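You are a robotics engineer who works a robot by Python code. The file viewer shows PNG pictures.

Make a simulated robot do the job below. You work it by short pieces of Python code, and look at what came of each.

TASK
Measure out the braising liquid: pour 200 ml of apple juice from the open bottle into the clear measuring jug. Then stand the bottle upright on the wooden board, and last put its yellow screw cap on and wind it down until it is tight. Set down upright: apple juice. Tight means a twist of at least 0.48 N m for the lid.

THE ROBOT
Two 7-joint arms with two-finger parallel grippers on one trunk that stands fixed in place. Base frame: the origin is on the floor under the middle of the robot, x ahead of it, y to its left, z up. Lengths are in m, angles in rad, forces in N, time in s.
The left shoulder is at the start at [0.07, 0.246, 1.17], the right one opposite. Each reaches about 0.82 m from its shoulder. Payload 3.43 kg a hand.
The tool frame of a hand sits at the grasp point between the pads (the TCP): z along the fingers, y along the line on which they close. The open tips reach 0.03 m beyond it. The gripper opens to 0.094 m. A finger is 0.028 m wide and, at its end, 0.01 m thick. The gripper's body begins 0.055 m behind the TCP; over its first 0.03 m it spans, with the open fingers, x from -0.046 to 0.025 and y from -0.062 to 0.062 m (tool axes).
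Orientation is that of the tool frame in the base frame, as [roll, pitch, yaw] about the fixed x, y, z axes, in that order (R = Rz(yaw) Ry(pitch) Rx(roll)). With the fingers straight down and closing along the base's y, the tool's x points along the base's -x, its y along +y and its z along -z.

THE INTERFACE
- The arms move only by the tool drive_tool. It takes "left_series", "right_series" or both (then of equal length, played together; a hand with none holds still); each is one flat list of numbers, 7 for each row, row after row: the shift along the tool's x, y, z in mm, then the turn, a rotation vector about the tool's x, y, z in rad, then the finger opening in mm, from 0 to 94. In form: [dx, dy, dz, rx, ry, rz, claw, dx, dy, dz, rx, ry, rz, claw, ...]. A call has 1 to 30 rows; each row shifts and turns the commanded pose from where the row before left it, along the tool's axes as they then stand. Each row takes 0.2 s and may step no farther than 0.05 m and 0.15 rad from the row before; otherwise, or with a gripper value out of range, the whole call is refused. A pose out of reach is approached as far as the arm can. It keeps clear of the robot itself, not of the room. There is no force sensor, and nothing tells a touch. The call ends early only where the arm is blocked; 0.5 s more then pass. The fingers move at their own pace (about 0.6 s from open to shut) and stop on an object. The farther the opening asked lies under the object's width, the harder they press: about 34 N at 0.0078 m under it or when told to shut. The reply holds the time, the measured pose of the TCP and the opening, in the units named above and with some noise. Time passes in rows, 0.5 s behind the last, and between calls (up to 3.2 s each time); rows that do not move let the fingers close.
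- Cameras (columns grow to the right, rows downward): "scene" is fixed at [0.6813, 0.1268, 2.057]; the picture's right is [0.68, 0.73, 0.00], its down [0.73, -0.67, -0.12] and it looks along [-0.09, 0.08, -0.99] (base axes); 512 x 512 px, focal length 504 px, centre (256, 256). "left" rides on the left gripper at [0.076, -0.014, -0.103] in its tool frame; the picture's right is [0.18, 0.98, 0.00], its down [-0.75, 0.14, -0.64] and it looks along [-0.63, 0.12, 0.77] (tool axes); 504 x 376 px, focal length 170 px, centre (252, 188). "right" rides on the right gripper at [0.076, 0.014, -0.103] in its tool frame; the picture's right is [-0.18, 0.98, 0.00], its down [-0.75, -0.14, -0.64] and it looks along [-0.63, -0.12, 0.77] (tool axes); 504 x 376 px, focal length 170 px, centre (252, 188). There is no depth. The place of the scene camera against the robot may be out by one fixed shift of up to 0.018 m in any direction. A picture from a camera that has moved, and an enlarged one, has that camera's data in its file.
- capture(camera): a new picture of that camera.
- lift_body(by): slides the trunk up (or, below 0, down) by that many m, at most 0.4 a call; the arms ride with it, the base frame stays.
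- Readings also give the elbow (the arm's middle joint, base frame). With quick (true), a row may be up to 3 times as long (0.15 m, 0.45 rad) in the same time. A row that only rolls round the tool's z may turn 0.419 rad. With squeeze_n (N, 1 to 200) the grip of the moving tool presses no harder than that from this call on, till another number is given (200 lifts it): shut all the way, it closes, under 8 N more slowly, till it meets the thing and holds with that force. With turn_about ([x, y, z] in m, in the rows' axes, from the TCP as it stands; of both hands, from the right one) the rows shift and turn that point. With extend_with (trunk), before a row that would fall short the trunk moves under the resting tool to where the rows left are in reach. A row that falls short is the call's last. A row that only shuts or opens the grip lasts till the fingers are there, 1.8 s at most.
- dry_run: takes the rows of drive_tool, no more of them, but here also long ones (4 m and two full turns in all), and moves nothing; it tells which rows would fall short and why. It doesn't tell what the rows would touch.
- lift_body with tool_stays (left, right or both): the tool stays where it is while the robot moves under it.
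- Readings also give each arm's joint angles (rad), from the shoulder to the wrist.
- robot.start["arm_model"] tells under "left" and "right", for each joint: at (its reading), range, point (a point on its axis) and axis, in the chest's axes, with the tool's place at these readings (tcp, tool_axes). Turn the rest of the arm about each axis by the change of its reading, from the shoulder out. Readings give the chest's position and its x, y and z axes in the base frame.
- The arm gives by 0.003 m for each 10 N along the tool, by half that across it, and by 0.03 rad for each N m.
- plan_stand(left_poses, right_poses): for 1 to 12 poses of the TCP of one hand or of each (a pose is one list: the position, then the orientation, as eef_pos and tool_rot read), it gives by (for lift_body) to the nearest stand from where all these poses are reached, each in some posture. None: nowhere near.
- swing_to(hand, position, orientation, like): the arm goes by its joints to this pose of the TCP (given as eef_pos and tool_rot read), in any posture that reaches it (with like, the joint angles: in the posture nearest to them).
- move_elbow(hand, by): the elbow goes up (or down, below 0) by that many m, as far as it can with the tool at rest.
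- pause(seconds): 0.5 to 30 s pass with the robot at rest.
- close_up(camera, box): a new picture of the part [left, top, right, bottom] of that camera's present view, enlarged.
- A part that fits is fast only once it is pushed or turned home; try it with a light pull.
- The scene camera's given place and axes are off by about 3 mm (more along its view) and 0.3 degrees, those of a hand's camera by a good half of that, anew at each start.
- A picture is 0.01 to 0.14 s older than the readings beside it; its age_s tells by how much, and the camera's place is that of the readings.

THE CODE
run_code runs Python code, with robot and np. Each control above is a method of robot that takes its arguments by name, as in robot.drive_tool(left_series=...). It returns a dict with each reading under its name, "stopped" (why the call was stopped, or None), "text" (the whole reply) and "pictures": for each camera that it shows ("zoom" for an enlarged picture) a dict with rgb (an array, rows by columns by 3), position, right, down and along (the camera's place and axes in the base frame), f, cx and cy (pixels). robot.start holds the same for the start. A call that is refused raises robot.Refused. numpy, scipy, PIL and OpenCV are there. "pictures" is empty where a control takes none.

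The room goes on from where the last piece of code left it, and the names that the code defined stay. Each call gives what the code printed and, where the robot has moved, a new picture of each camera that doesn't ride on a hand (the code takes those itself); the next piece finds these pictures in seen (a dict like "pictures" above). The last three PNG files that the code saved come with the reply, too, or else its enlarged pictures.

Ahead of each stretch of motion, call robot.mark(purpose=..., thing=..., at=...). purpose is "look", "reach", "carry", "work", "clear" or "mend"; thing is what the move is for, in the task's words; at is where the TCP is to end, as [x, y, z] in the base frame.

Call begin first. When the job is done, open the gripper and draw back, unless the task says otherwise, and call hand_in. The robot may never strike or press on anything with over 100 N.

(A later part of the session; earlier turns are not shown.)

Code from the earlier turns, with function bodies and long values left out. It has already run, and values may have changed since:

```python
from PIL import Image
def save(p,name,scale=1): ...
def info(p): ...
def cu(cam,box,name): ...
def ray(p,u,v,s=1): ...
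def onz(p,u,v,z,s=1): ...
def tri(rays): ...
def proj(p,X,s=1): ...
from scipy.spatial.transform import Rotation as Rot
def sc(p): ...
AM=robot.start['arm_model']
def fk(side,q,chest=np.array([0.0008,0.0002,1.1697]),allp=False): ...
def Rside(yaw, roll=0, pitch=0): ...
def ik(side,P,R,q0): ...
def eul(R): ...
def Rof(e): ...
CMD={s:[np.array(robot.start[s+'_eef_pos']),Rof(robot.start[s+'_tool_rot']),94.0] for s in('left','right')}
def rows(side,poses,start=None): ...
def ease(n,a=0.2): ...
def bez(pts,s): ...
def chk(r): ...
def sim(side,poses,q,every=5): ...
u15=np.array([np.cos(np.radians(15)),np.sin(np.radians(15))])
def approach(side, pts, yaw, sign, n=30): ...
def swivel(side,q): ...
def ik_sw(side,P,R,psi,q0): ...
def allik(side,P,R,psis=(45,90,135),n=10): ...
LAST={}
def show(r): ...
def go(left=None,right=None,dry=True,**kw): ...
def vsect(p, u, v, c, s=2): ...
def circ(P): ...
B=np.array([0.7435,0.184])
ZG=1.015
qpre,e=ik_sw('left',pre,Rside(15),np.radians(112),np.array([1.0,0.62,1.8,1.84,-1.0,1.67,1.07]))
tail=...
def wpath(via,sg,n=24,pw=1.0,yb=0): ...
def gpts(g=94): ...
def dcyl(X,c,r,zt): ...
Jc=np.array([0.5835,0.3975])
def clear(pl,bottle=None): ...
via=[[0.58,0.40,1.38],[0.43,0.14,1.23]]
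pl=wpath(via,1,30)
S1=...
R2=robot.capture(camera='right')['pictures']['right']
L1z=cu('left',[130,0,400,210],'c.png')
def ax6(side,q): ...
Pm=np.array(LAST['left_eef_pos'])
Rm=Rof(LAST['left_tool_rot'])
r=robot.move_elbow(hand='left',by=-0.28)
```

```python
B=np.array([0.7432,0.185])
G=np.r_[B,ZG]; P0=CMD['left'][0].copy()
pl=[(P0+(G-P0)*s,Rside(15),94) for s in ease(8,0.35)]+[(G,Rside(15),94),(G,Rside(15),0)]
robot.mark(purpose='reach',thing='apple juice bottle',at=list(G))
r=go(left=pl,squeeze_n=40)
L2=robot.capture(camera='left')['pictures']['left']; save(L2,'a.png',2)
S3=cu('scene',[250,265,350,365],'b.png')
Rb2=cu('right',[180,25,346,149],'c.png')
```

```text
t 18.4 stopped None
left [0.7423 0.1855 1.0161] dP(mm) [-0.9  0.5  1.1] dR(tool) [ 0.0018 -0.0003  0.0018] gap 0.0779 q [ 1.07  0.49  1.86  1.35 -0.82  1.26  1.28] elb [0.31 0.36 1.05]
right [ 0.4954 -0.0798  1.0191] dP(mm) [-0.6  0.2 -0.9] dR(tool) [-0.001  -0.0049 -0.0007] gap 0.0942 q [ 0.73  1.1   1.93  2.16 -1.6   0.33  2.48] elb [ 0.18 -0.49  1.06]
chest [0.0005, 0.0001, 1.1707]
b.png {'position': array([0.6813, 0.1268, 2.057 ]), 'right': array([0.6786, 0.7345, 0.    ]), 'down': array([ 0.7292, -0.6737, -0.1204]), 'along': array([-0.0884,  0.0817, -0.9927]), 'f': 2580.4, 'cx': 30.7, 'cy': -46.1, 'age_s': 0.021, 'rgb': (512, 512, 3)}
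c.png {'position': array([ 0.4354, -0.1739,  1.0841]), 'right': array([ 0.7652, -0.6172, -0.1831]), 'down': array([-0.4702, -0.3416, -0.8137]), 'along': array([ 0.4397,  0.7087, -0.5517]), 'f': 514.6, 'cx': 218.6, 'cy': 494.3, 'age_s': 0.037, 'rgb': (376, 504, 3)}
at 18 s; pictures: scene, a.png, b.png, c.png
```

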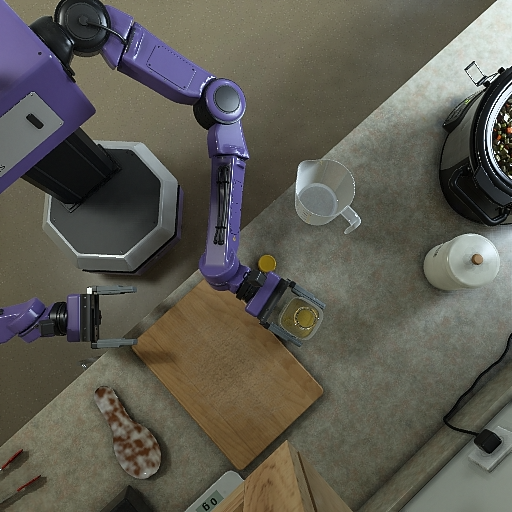

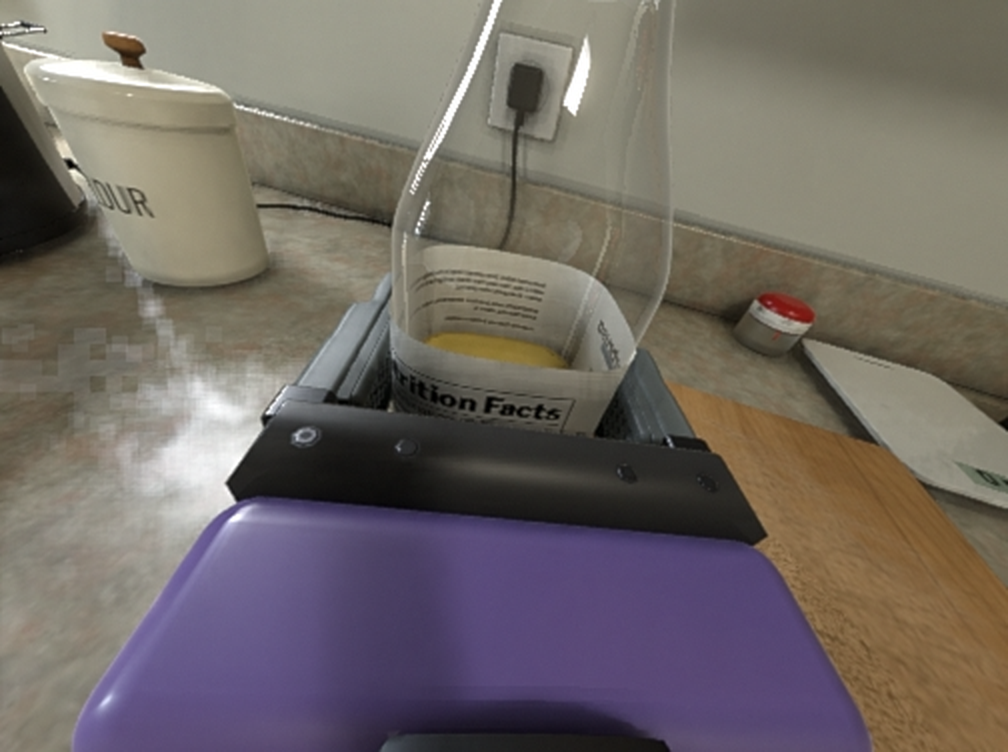

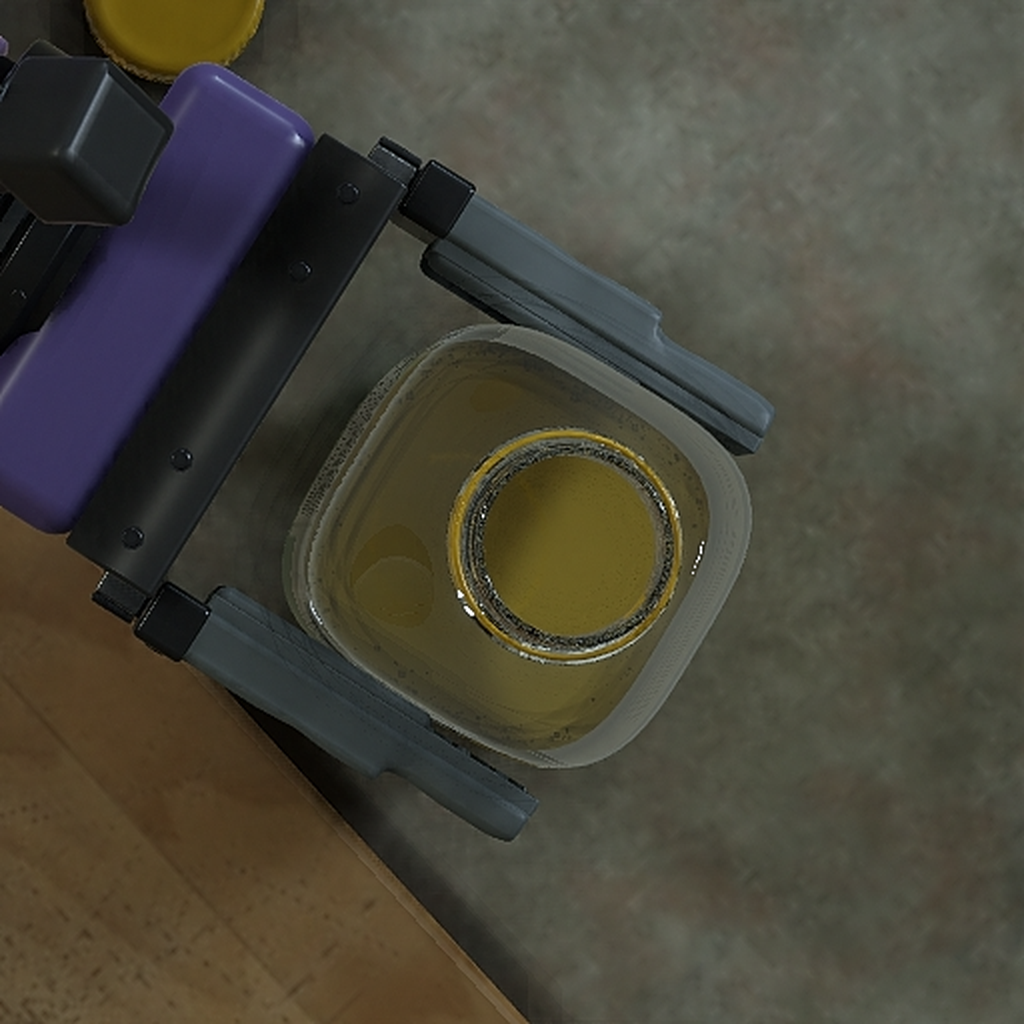

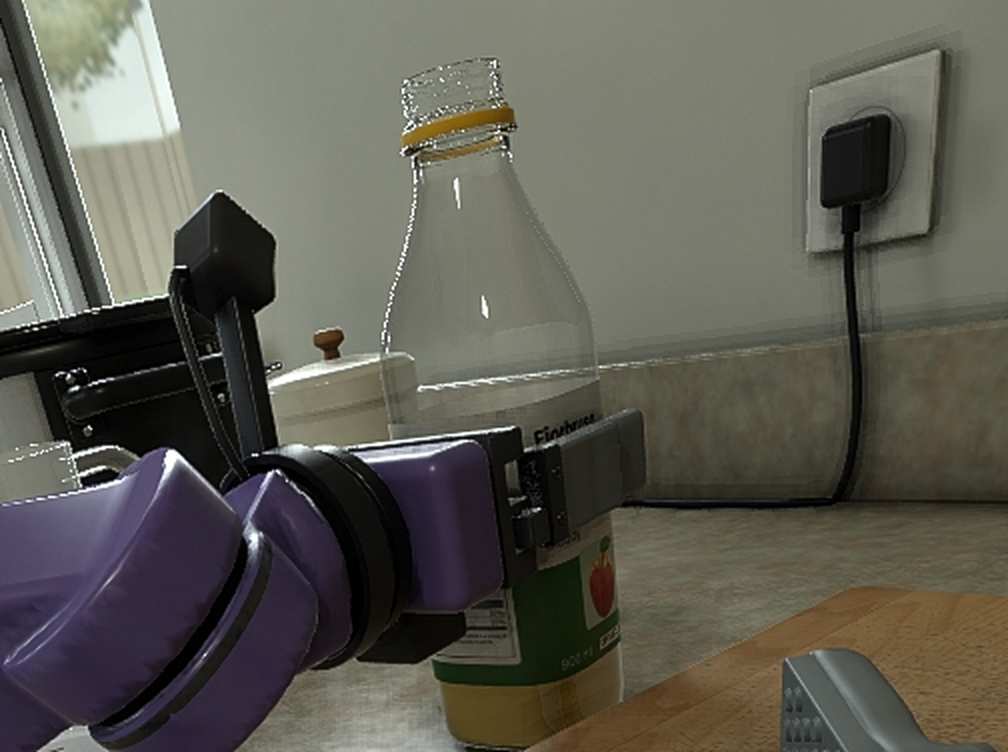

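```python
o,d=ray(L2,490,337,2); n3=np.r_[u15,0]; t=((np.r_[B,0]-o)@n3+0.038)/(d@n3); print('level',o+t*d)
o,d=ray(L2,490,250,2); t=((np.r_[B,0]-o)@n3+0.0385)/(d@n3); print('label top back',o+t*d)
o,d=ray(L2,500,366,2); t=((np.r_[B,0]-o)@n3-0.0385)/(d@n3); print('label top front',o+t*d)
for l,r_ in [((391,235),(668,280)),((412,175),(673,200)),((445,100),(672,100)),((488,5),(675,10))]: print(vsect(L2,*l,B),vsect(L2,*r_,B))
ZB=0.909
hs=np.array([0.002,0.012,0.145,0.155,0.170,0.19,0.205,0.212,0.236]); rw=np.array([0.032,0.038,0.038,0.0368,0.0315,0.0232,0.0175,0.0155,0.015]); nn=np.array([3,3,3,2.8,2.4,2.1,2,2,2])
g=0.001
xs=np.arange(-0.04+g/2,0.04,g); zs=np.arange(0.002+g/2,0.236,g)
Zg,Xg=np.meshgrid(zs,xs,indexing='ij'); rr=np.interp(Zg,hs,rw); ng=np.interp(Zg,hs,nn)
Wd=2*rr*np.clip(1-np.abs(Xg/rr)**ng,0,None)**(1/ng)
def vol_up(h): return (Wd*(Zg<h)).sum()*g*g*1e6
def vol_keep(th,head=0):
    th=np.radians(th); H=Zg*np.cos(th)-Xg*np.sin(th); lip=0.236*np.cos(th)-0.015*np.sin(th)
    return (Wd*np.clip((lip+head-H)/g+0.5,0,1)).sum()*g*g*1e6
print('full',vol_up(0.236),[(h,round(vol_up(h))) for h in(0.08,0.085,0.09,0.095,0.1,0.2)])
print([(t,round(vol_keep(t))) for t in range(72,98,2)])
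```

```text
level [0.7788 0.1989 1.0007]
label top back [0.7776 0.2055 1.0426]
label top front [0.7045 0.1808 1.0432]
(np.float64(-0.0396), np.float64(1.059)) (np.float64(0.0393), np.float64(1.0642))
(np.float64(-0.0344), np.float64(1.0734)) (np.float64(0.0319), np.float64(1.081))
(np.float64(-0.0274), np.float64(1.0891)) (np.float64(0.023), np.float64(1.0983))
(np.float64(-0.02), np.float64(1.1057)) (np.float64(0.0172), np.float64(1.1112))
full 924.2306368656816 [(0.08, 391), (0.085, 416), (0.09, 442), (0.095, 467), (0.1, 493), (0.2, 895)]
[(72, 789), (74, 755), (76, 710), (78, 652), (80, 585), (82, 515), (84, 445), (86, 376), (88, 307), (90, 239), (92, 173), (94, 111), (96, 60)]
at 18 s; pictures: none, as the robot has not moved
```

```python
LIPT=np.array([0.129,-0.016,0.0])
side15=np.array([np.sin(np.radians(15)),-np.cos(np.radians(15))])
LIP=np.r_[Jc+0.02*side15,1.096]
def pourpose(th,lip=None):
    R=Rside(15,-th); return ((LIP if lip is None else lip)-R@LIPT,R,0)
def bpts():
    P=[]
    for h,r_ in zip([0.0,0.05,0.10,0.15,0.17,0.19,0.205,0.218,0.236],[0.04,0.042,0.042,0.041,0.034,0.025,0.019,0.021,0.017]):
        for a in np.arange(0,6.28,0.26): P.append([h-0.107,r_*np.cos(a),r_*np.sin(a)])
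    return np.array(P)
def bclear(pl):
    a=np.linspace(0,6.28,120); rim=np.c_[Jc[0]+0.059*np.cos(a),Jc[1]+0.059*np.sin(a),np.full(120,1.066)]; o=[]
    for P,R,g_ in pl:
        X=bpts()@R.T+P; o.append([np.linalg.norm(X[:,None]-rim[None],axis=2).min(),X[:,2].min()])
    return np.array(o).round(3)
Pe=pourpose(77)[0]; P0=CMD['left'][0].copy(); pl=[]
for s in ease(28,0.3):
    a=np.clip((s-0.12)/0.88,0,1); a=a*a*(3-2*a)*0.5+a*0.5
    pl.append((bez([P0,P0+[0,0,0.09],Pe+[0.04,-0.03,0.02],Pe],s),Rside(15,-77*a),0))
print(chk(rows('left',pl)),bclear(pl)[::3].T,bclear(pl)[-1],bclear([pourpose(92)]),clear([(p,R,78) for p,R,_ in pl]))
print(robot.dry_run(left_series=rows('left',pl+[pourpose(88),pourpose(98)]))['text'])
robot.mark(purpose='carry',thing='apple juice bottle',at=list(Pe))
r=go(left=pl)
if r:
    Ra=cu('right',[120,60,290,187],'a.png'); Sa=cu('scene',[250,150,400,300],'b.png'); La=robot.capture(camera='left')['pictures']['left']; save(La,'c.png',2)
```

```text
(28, np.float64(9.5), np.float64(0.097)) [[0.166 0.166 0.162 0.147 0.122 0.093 0.061 0.032 0.016 0.012]
 [0.909 0.92  0.941 0.96  0.974 0.988 1.004 1.015 1.019 1.02 ]] [0.012 1.02 ] [[0.024 1.074]] [ 0.032 -0.033  0.051  0.111]
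every row is in reach
t 25.0 stopped None
left [0.6234 0.2531 1.0826] dP(mm) [ 1.3 -0.2  0. ] dR(tool) [0.0039 0.0072 0.0031] gap 0.0772 q [ 0.82  0.91  2.15  2.04 -0.78  1.46  2.34] elb [0.22 0.46 1.04]
right [ 0.4963 -0.0788  1.0189] dP(mm) [ 0.3  1.2 -1.1] dR(tool) [-0.0011 -0.0049 -0.0003] gap 0.0942 q [ 0.73  1.1   1.93  2.16 -1.6   0.33  2.48] elb [ 0.18 -0.49  1.06]
chest [0.0014, -0.0001, 1.1682]
a.png {'position': array([ 0.4364, -0.1723,  1.085 ]), 'right': array([ 0.7651, -0.6172, -0.1832]), 'down': array([-0.4705, -0.3418, -0.8136]), 'along': array([ 0.4395,  0.7087, -0.5519]), 'f': 502.4, 'cx': 391.1, 'cy': 379.0, 'age_s': 0.034, 'rgb': (376, 504, 3)}
b.png {'position': array([0.6813, 0.1268, 2.057 ]), 'right': array([0.6786, 0.7345, 0.    ]), 'down': array([ 0.7292, -0.6737, -0.1204]), 'along': array([-0.0884,  0.0817, -0.9927]), 'f': 1720.3, 'cx': 20.5, 'cy': 361.8, 'age_s': 0.019, 'rgb': (512, 512, 3)}
at 25 s; pictures: scene, a.png, b.png, c.png
```

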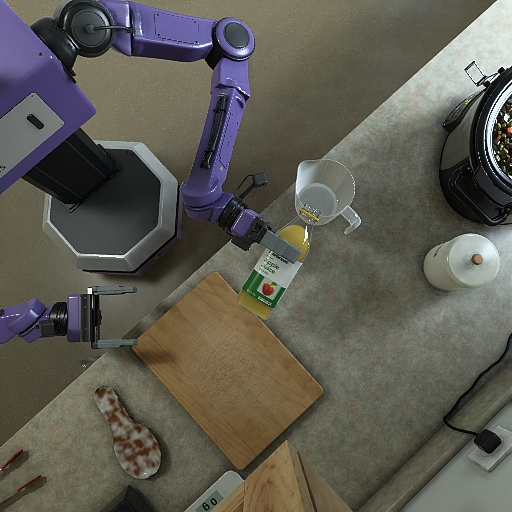

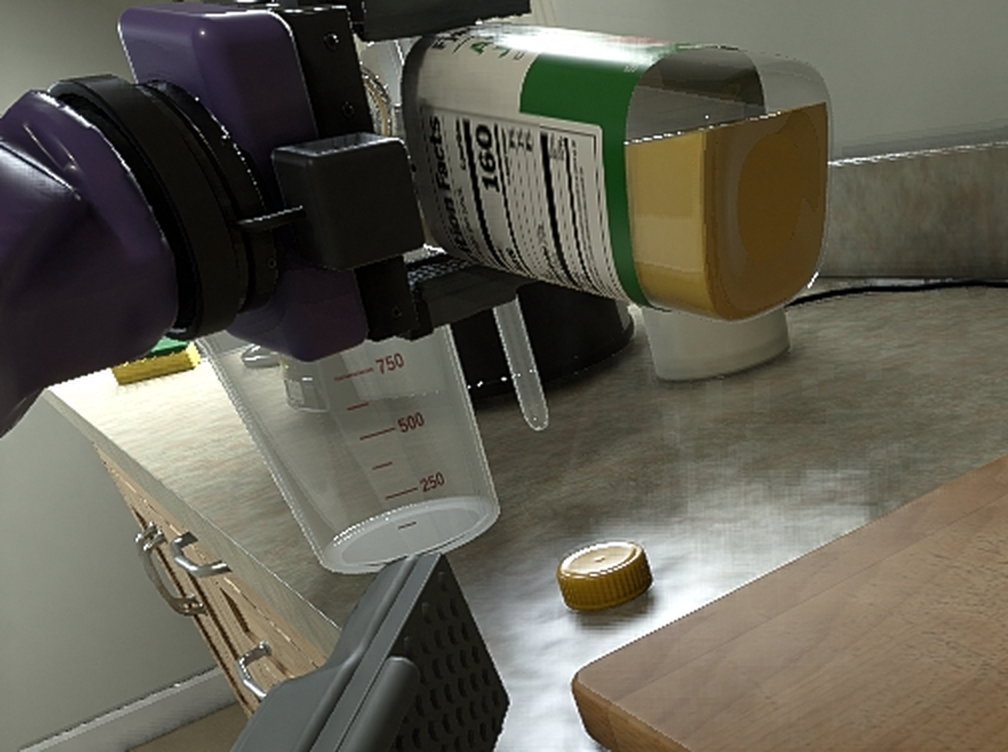

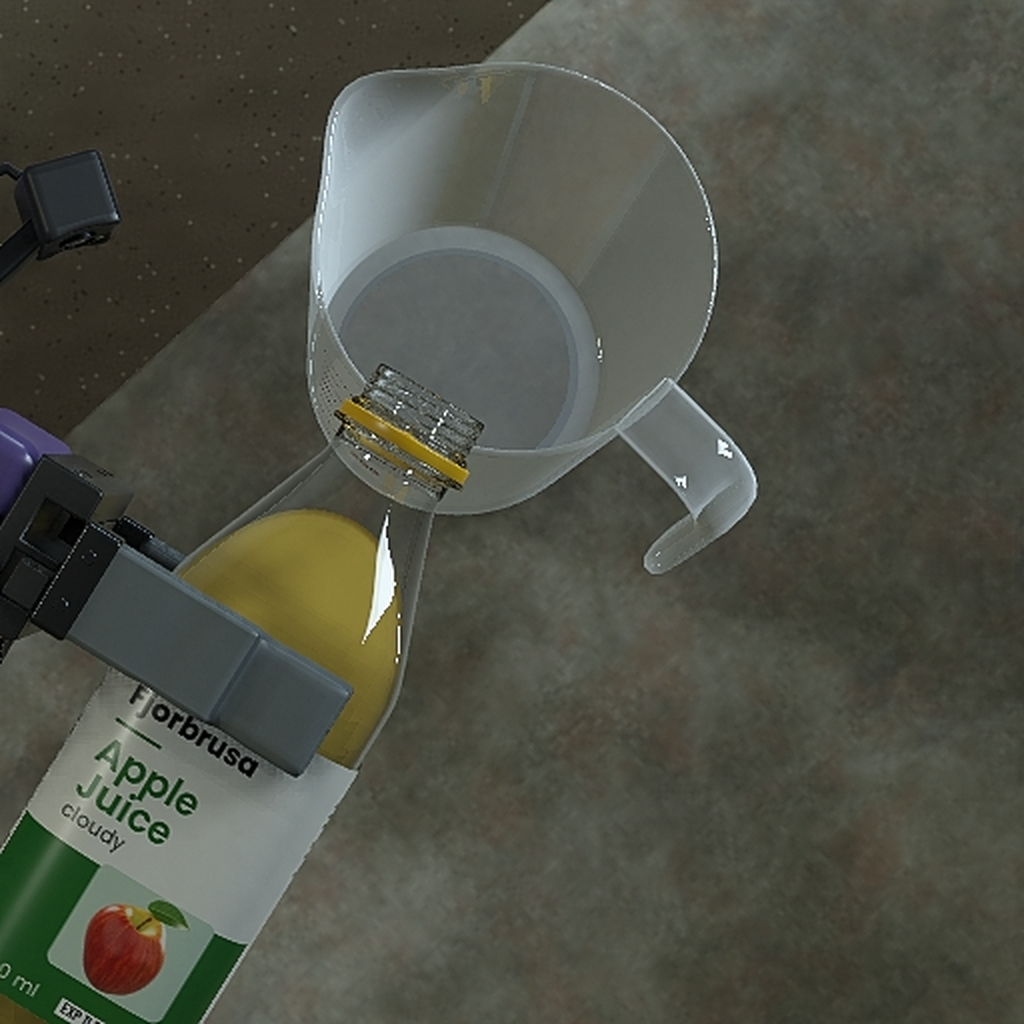

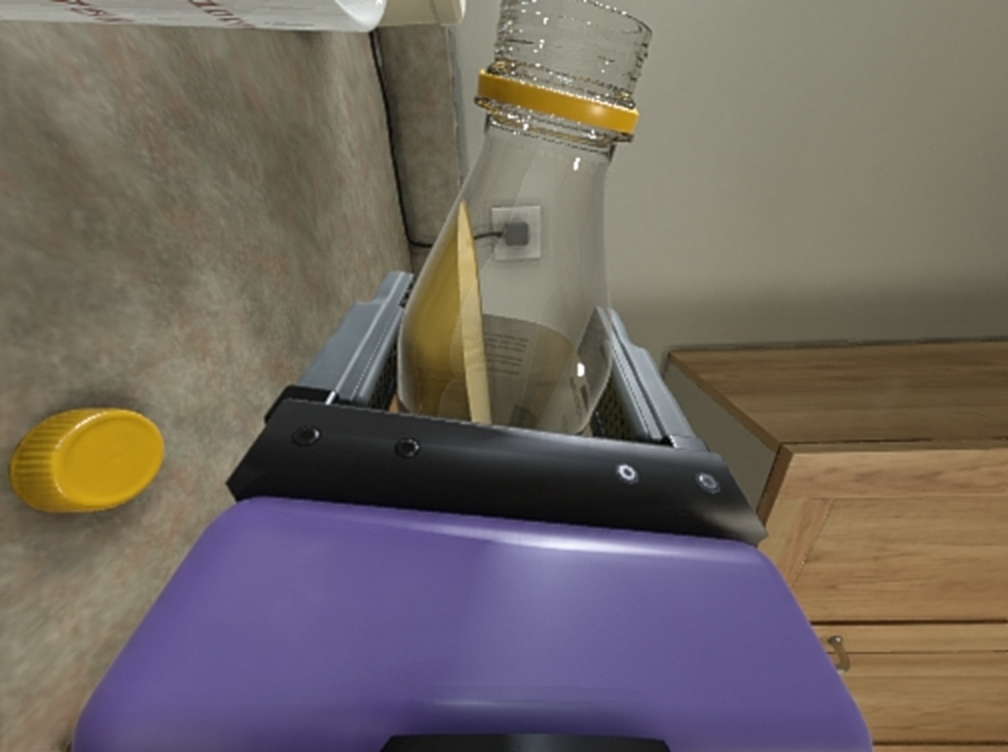

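```python
Pm=np.array(LAST['left_eef_pos']);Rm=Rof(LAST['left_tool_rot'])
X,e=tri([ray(La,556,103,2),ray(sc(Sa),404,443,2)]); print('ring',X,e,'in tool',Rm.T@(X-Pm))
X,e=tri([ray(La,577,12,2),ray(sc(Sa),433,393,2)]); print('mouth',X,e,'in tool',Rm.T@(X-Pm))
Lb=robot.capture(camera='left')['pictures']['left']; save(Lb,'a.png',2)
import cv2
def yellow(p,smin=150):
    hsv=cv2.cvtColor(np.asarray(p['rgb']).astype(np.uint8),cv2.COLOR_RGB2HSV)
    return (hsv[...,0]>12)&(hsv[...,0]<35)&(hsv[...,1]>smin)&(hsv[...,2]>60)
for p in(La,Lb):
    m=yellow(p); m[85:]=0; m[:,:230]=0; print(np.argwhere(m).mean(0),m.sum())
Lz=cu('left',[170,0,370,150],'b.png')
print(LAST['text'])
```

```text
ring [0.6072 0.328  1.0989] [array([-0.0002,  0.0008,  0.0002]), array([ 0.0002, -0.0008, -0.0002])] in tool [ 0.0782 -0.0016  0.0043]
mouth [0.6028 0.3429 1.1027] [array([-0.0004,  0.0009,  0.0003]), array([ 0.0004, -0.0009, -0.0003])] in tool [ 0.0942 -0.0014  0.004 ]
[ 51.4089 276.2859] 829
[ 51.3961 276.2742] 828
b.png {'position': array([0.502 , 0.3011, 1.0861]), 'right': array([ 0.0139, -0.0416,  0.9991]), 'down': array([-0.4171, -0.9083, -0.032 ]), 'along': array([ 0.9087, -0.4163, -0.03  ]), 'f': 425.4, 'cx': 206.9, 'cy': 471.3, 'age_s': 0.039, 'rgb': (376, 504, 3)}
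time_s: 25.0
left_eef_pos: [0.6234, 0.2531, 1.0826]
left_tool_rot: [1.573, -0.23, 1.84]
left_finger_gap: 0.0772
left_joint angles: [0.82, 0.911, 2.155, 2.037, -0.78, 1.464, 2.335]
left_elbow: [0.2241, 0.4615, 1.0427]
right_eef_pos: [0.4963, -0.0788, 1.0189]
right_tool_rot: [0.002, -1.471, -2.272]
right_finger_gap: 0.0942
right_joint angles: [0.733, 1.105, 1.929, 2.162, -1.595, 0.326, 2.482]
right_elbow: [0.1817, -0.4928, 1.0606]
left joints allow a turn about the tool's z of: [6.283, -0.873]
trunk travel left (down, up): [-0.75, 0.09]
chest position: [0.0014, -0.0001, 1.1682]
chest axes: [[1.0, 0.0, -0.0008], [0.0, 1.0, -0.0002], [0.0008, 0.0002, 1.0]]
at 25 s; pictures: a.png, b.png
```

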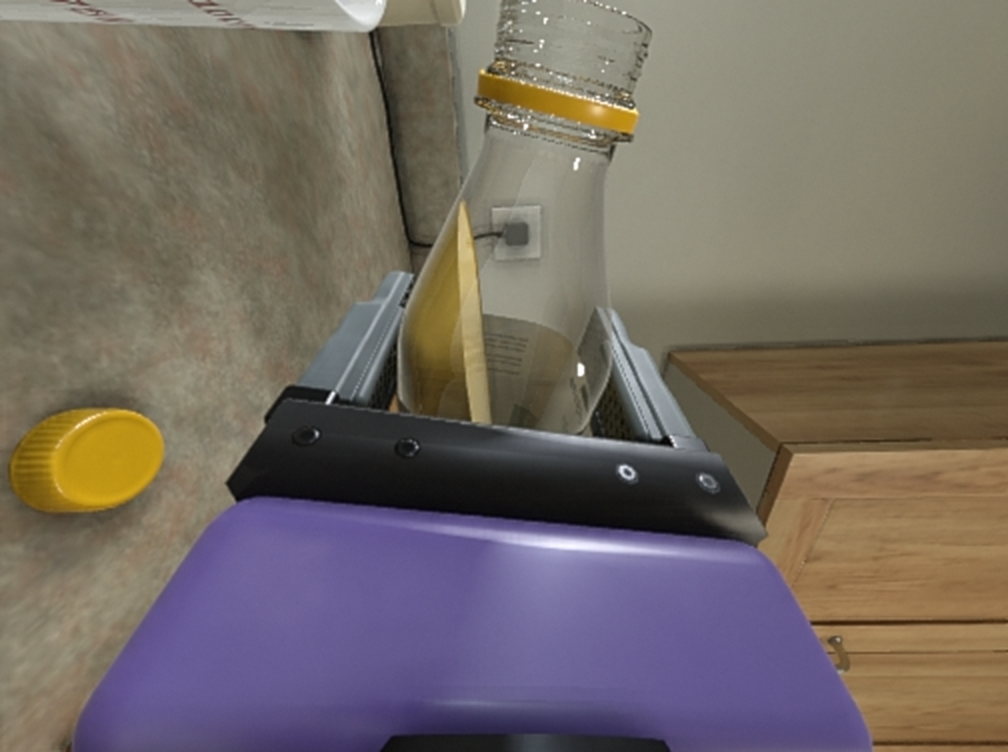

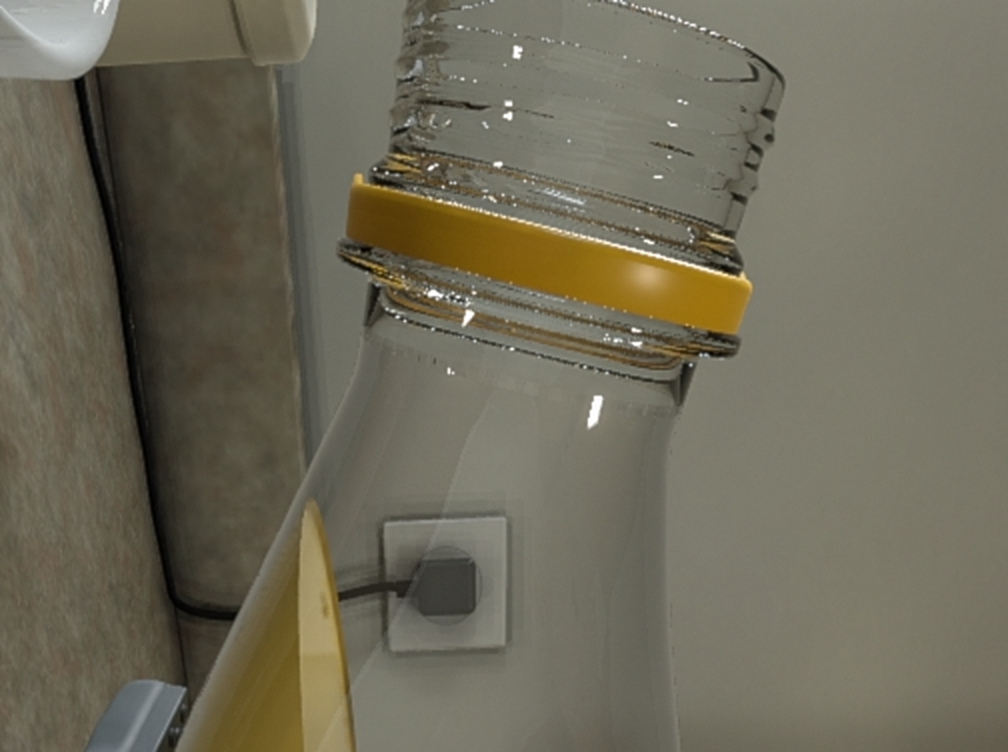

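```python
def ringpos(p):
    m=yellow(p); m[85:]=0; m[:,:238]=0; return np.argwhere(m).mean(0).round(2),int(m.sum())
print(ringpos(Lb))
LIPT=np.array([0.094,-0.016,0.004]); LIP=np.r_[Jc+0.02*side15,1.098]
lip0=CMD['left'][0]+CMD['left'][1]@LIPT; print(lip0,LIP)
pl=[pourpose(77+6*s*s,bez([lip0,(lip0+LIP)/2+[0,0,0.004],LIP],s)) for s in ease(10,0.4)]
robot.mark(purpose='work',thing='apple juice',at=list(pl[-1][0]))
r=go(left=pl,squeeze_n=200); TH=83
JB=[145,98,229,161]
if r:
    La=robot.capture(camera='left')['pictures']['left']; save(La,'c.png',2); print(ringpos(La))
    Ra=cu('right',JB,'a.png'); Sa=cu('scene',[250,150,400,300],'b.png')
```

```text
(array([ 51.4 , 276.27]), 828)
[0.6014 0.3463 1.0881] [0.5887 0.3782 1.098 ]
t 27.3 stopped None
left [0.6084 0.2853 1.1029] dP(mm) [-1.1  0.2  0.5] dR(tool) [0.0023 0.0004 0.0018] gap 0.0772 q [ 0.86  1.06  2.16  2.11 -0.67  1.42  2.48] elb [0.2  0.49 1.07]
right [ 0.4962 -0.0786  1.0191] dP(mm) [ 0.2  1.4 -0.9] dR(tool) [ 0.003  -0.0039 -0.0005] gap 0.0942 q [ 0.73  1.1   1.93  2.16 -1.6   0.33  2.48] elb [ 0.18 -0.49  1.06]
chest [0.0006, 0.0002, 1.1702]
(array([ 51.48, 276.54]), 825)
a.png {'position': array([ 0.4364, -0.1722,  1.0851]), 'right': array([ 0.7651, -0.6172, -0.1831]), 'down': array([-0.4704, -0.3419, -0.8136]), 'along': array([ 0.4396,  0.7086, -0.5519]), 'f': 1012.8, 'cx': 639.9, 'cy': 537.1, 'age_s': 0.022, 'rgb': (376, 504, 3)}
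b.png {'position': array([0.6813, 0.1268, 2.057 ]), 'right': array([0.6786, 0.7345, 0.    ]), 'down': array([ 0.7292, -0.6737, -0.1204]), 'along': array([-0.0884,  0.0817, -0.9927]), 'f': 1720.3, 'cx': 20.5, 'cy': 361.8, 'age_s': 0.04, 'rgb': (512, 512, 3)}
at 28 s; pictures: scene, c.png, a.png, b.png
```

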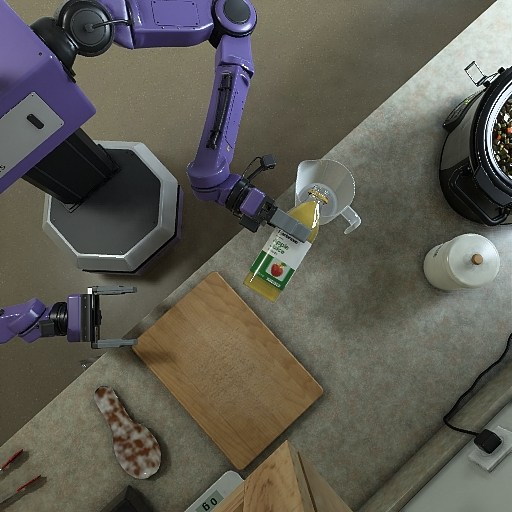

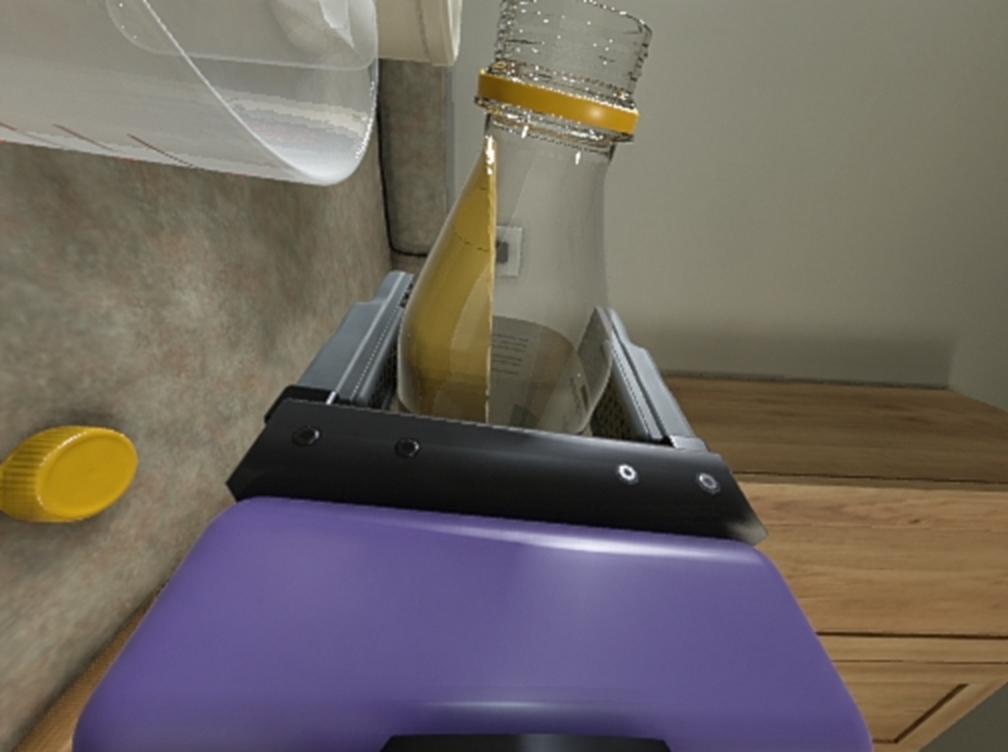

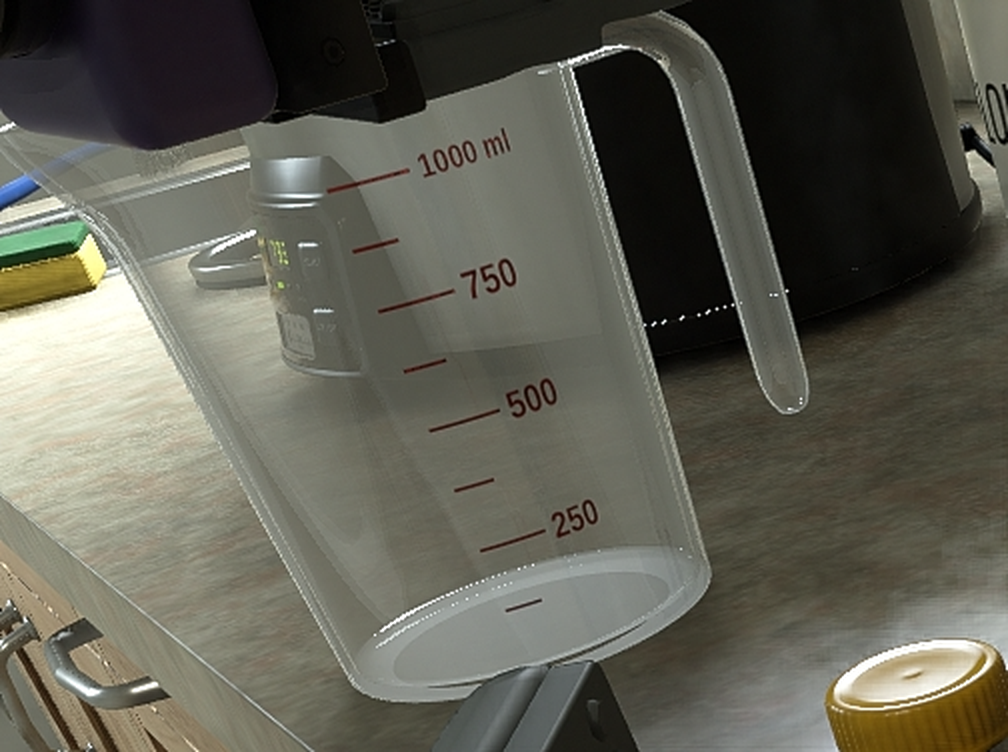

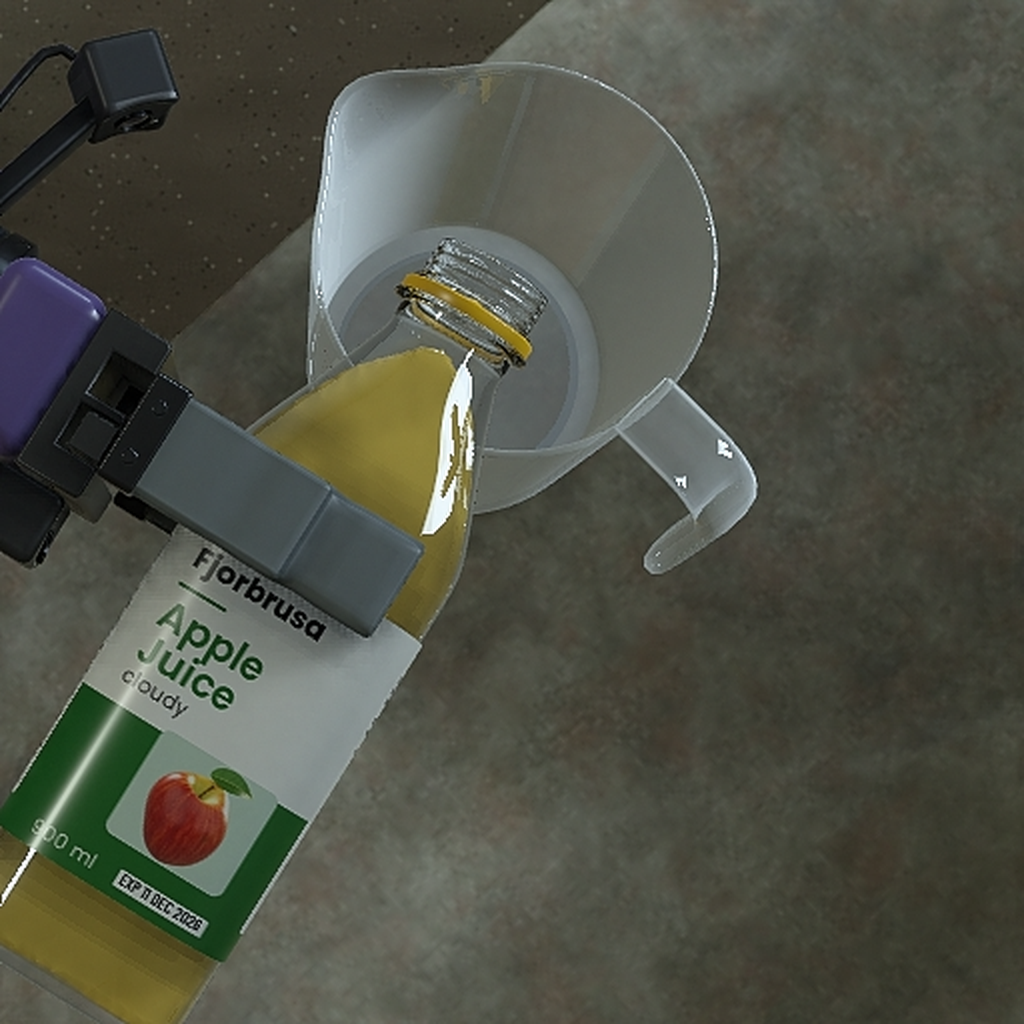

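```python
E0=Ra
def tilt(th,n,**kw):
    global TH
    pl=[pourpose(TH+(th-TH)*(i+1)/n) for i in range(n)]
    a=rows('left',pl); r=robot.drive_tool(left_series=a,**kw); CMD['left']=[pl[-1][0],pl[-1][1],0]; TH=th; LAST.update(r)
    R=Rof(r['left_tool_rot']); print('t',r['time_s'],'tilt',round(np.degrees(np.arccos(R[2,0])),2),'gap',r['left_finger_gap'],r['stopped'])
    return r
robot.mark(purpose='work',thing='apple juice',at=list(pourpose(88)[0]))
r=tilt(88,12)
Ra=cu('right',JB,'a.png')
La=robot.capture(camera='left')['pictures']['left']; save(La,'c.png',2); print(ringpos(La))
Sa=cu('scene',[280,150,370,240],'b.png')
```

```text
t 30.3 tilt 88.05 gap 0.0772 None
a.png {'position': array([ 0.4363, -0.1722,  1.0851]), 'right': array([ 0.7652, -0.6172, -0.1831]), 'down': array([-0.4704, -0.3418, -0.8136]), 'along': array([ 0.4396,  0.7086, -0.5519]), 'f': 1012.8, 'cx': 639.9, 'cy': 537.1, 'age_s': 0.027, 'rgb': (376, 504, 3)}
(array([ 51.98, 265.46]), 1444)
b.png {'position': array([0.6813, 0.1268, 2.057 ]), 'right': array([0.6786, 0.7345, 0.    ]), 'down': array([ 0.7292, -0.6737, -0.1204]), 'along': array([-0.0884,  0.0817, -0.9927]), 'f': 2867.1, 'cx': -136.5, 'cy': 603.0, 'age_s': 0.041, 'rgb': (512, 512, 3)}
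at 33 s; pictures: scene, a.png, c.png, b.png
```

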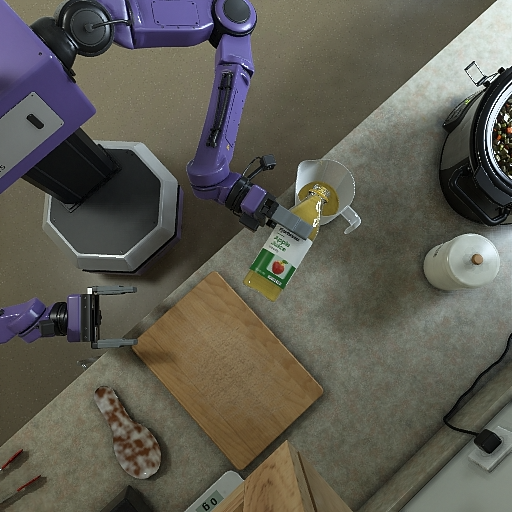

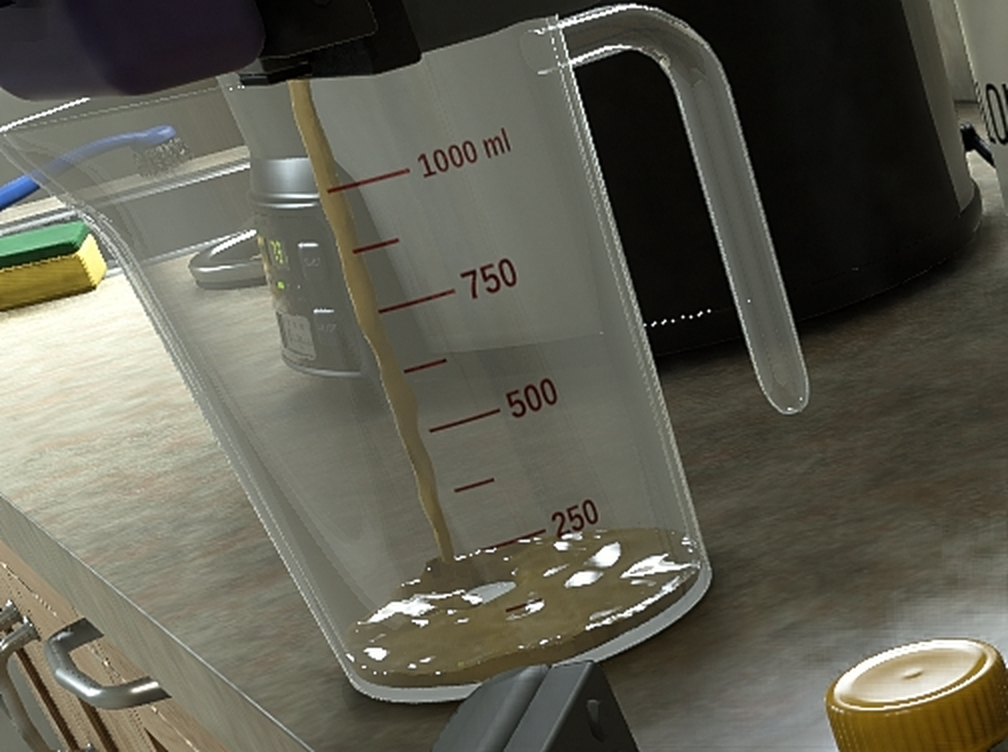

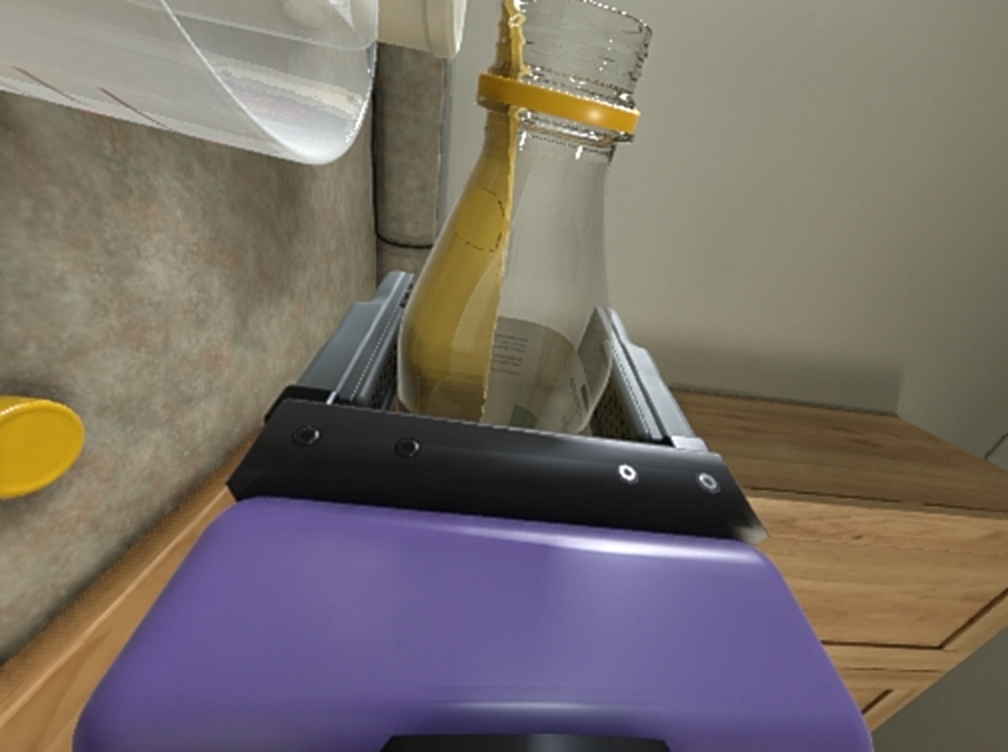

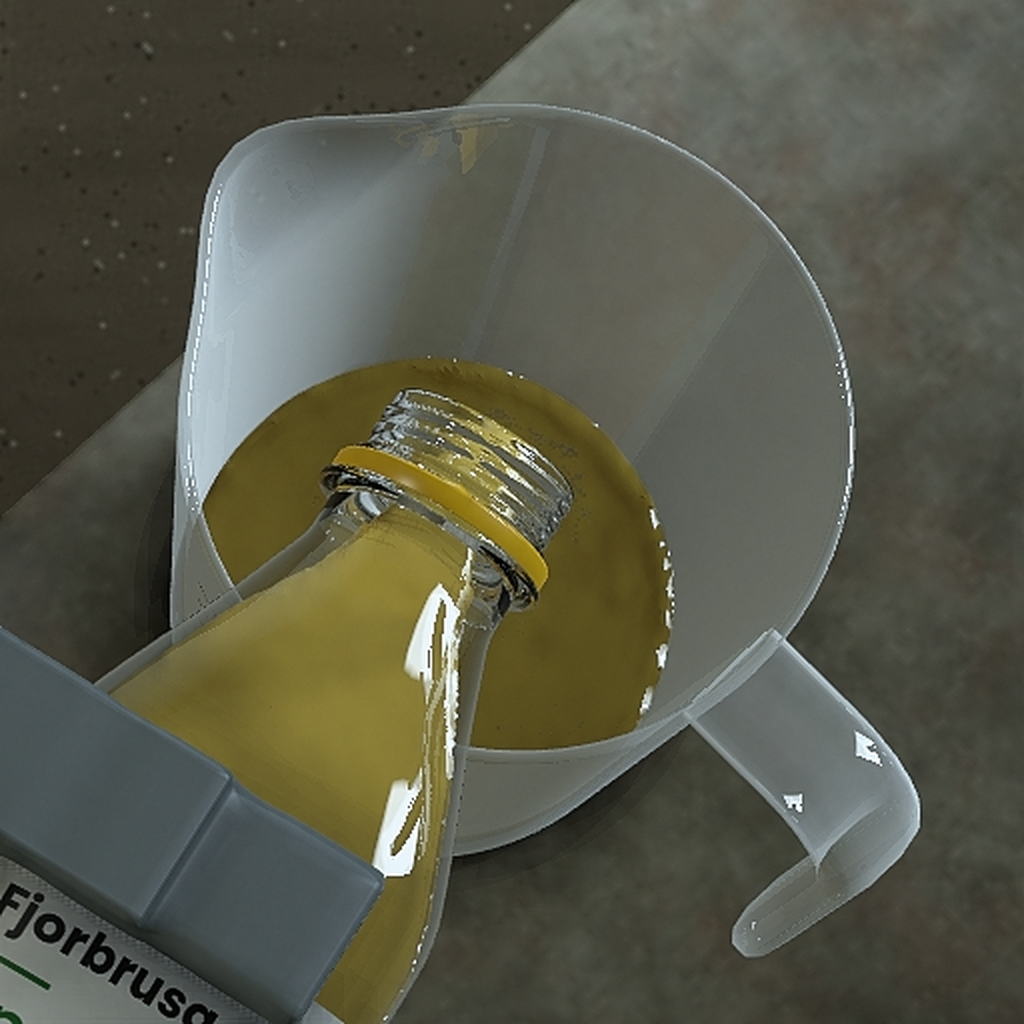

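```python
JB2=[160,118,244,181]
Ra=cu('right',JB,'a.png')
im=Image.fromarray(Ra['rgb'].astype(np.uint8)).crop((150,230,370,376)).resize((1100,730),Image.BICUBIC); im.save('a.png')
Sa=cu('scene',[280,150,370,240],'b.png')
```

```text
a.png {'position': array([ 0.4362, -0.1722,  1.0851]), 'right': array([ 0.7652, -0.6172, -0.183 ]), 'down': array([-0.4703, -0.3418, -0.8137]), 'along': array([ 0.4397,  0.7086, -0.5518]), 'f': 1012.8, 'cx': 639.9, 'cy': 537.1, 'age_s': 0.044, 'rgb': (376, 504, 3)}
b.png {'position': array([0.6813, 0.1268, 2.057 ]), 'right': array([0.6786, 0.7345, 0.    ]), 'down': array([ 0.7292, -0.6737, -0.1204]), 'along': array([-0.0884,  0.0817, -0.9927]), 'f': 2867.1, 'cx': -136.5, 'cy': 603.0, 'age_s': 0.051, 'rgb': (512, 512, 3)}
at 39 s; pictures: a.png, b.png
```

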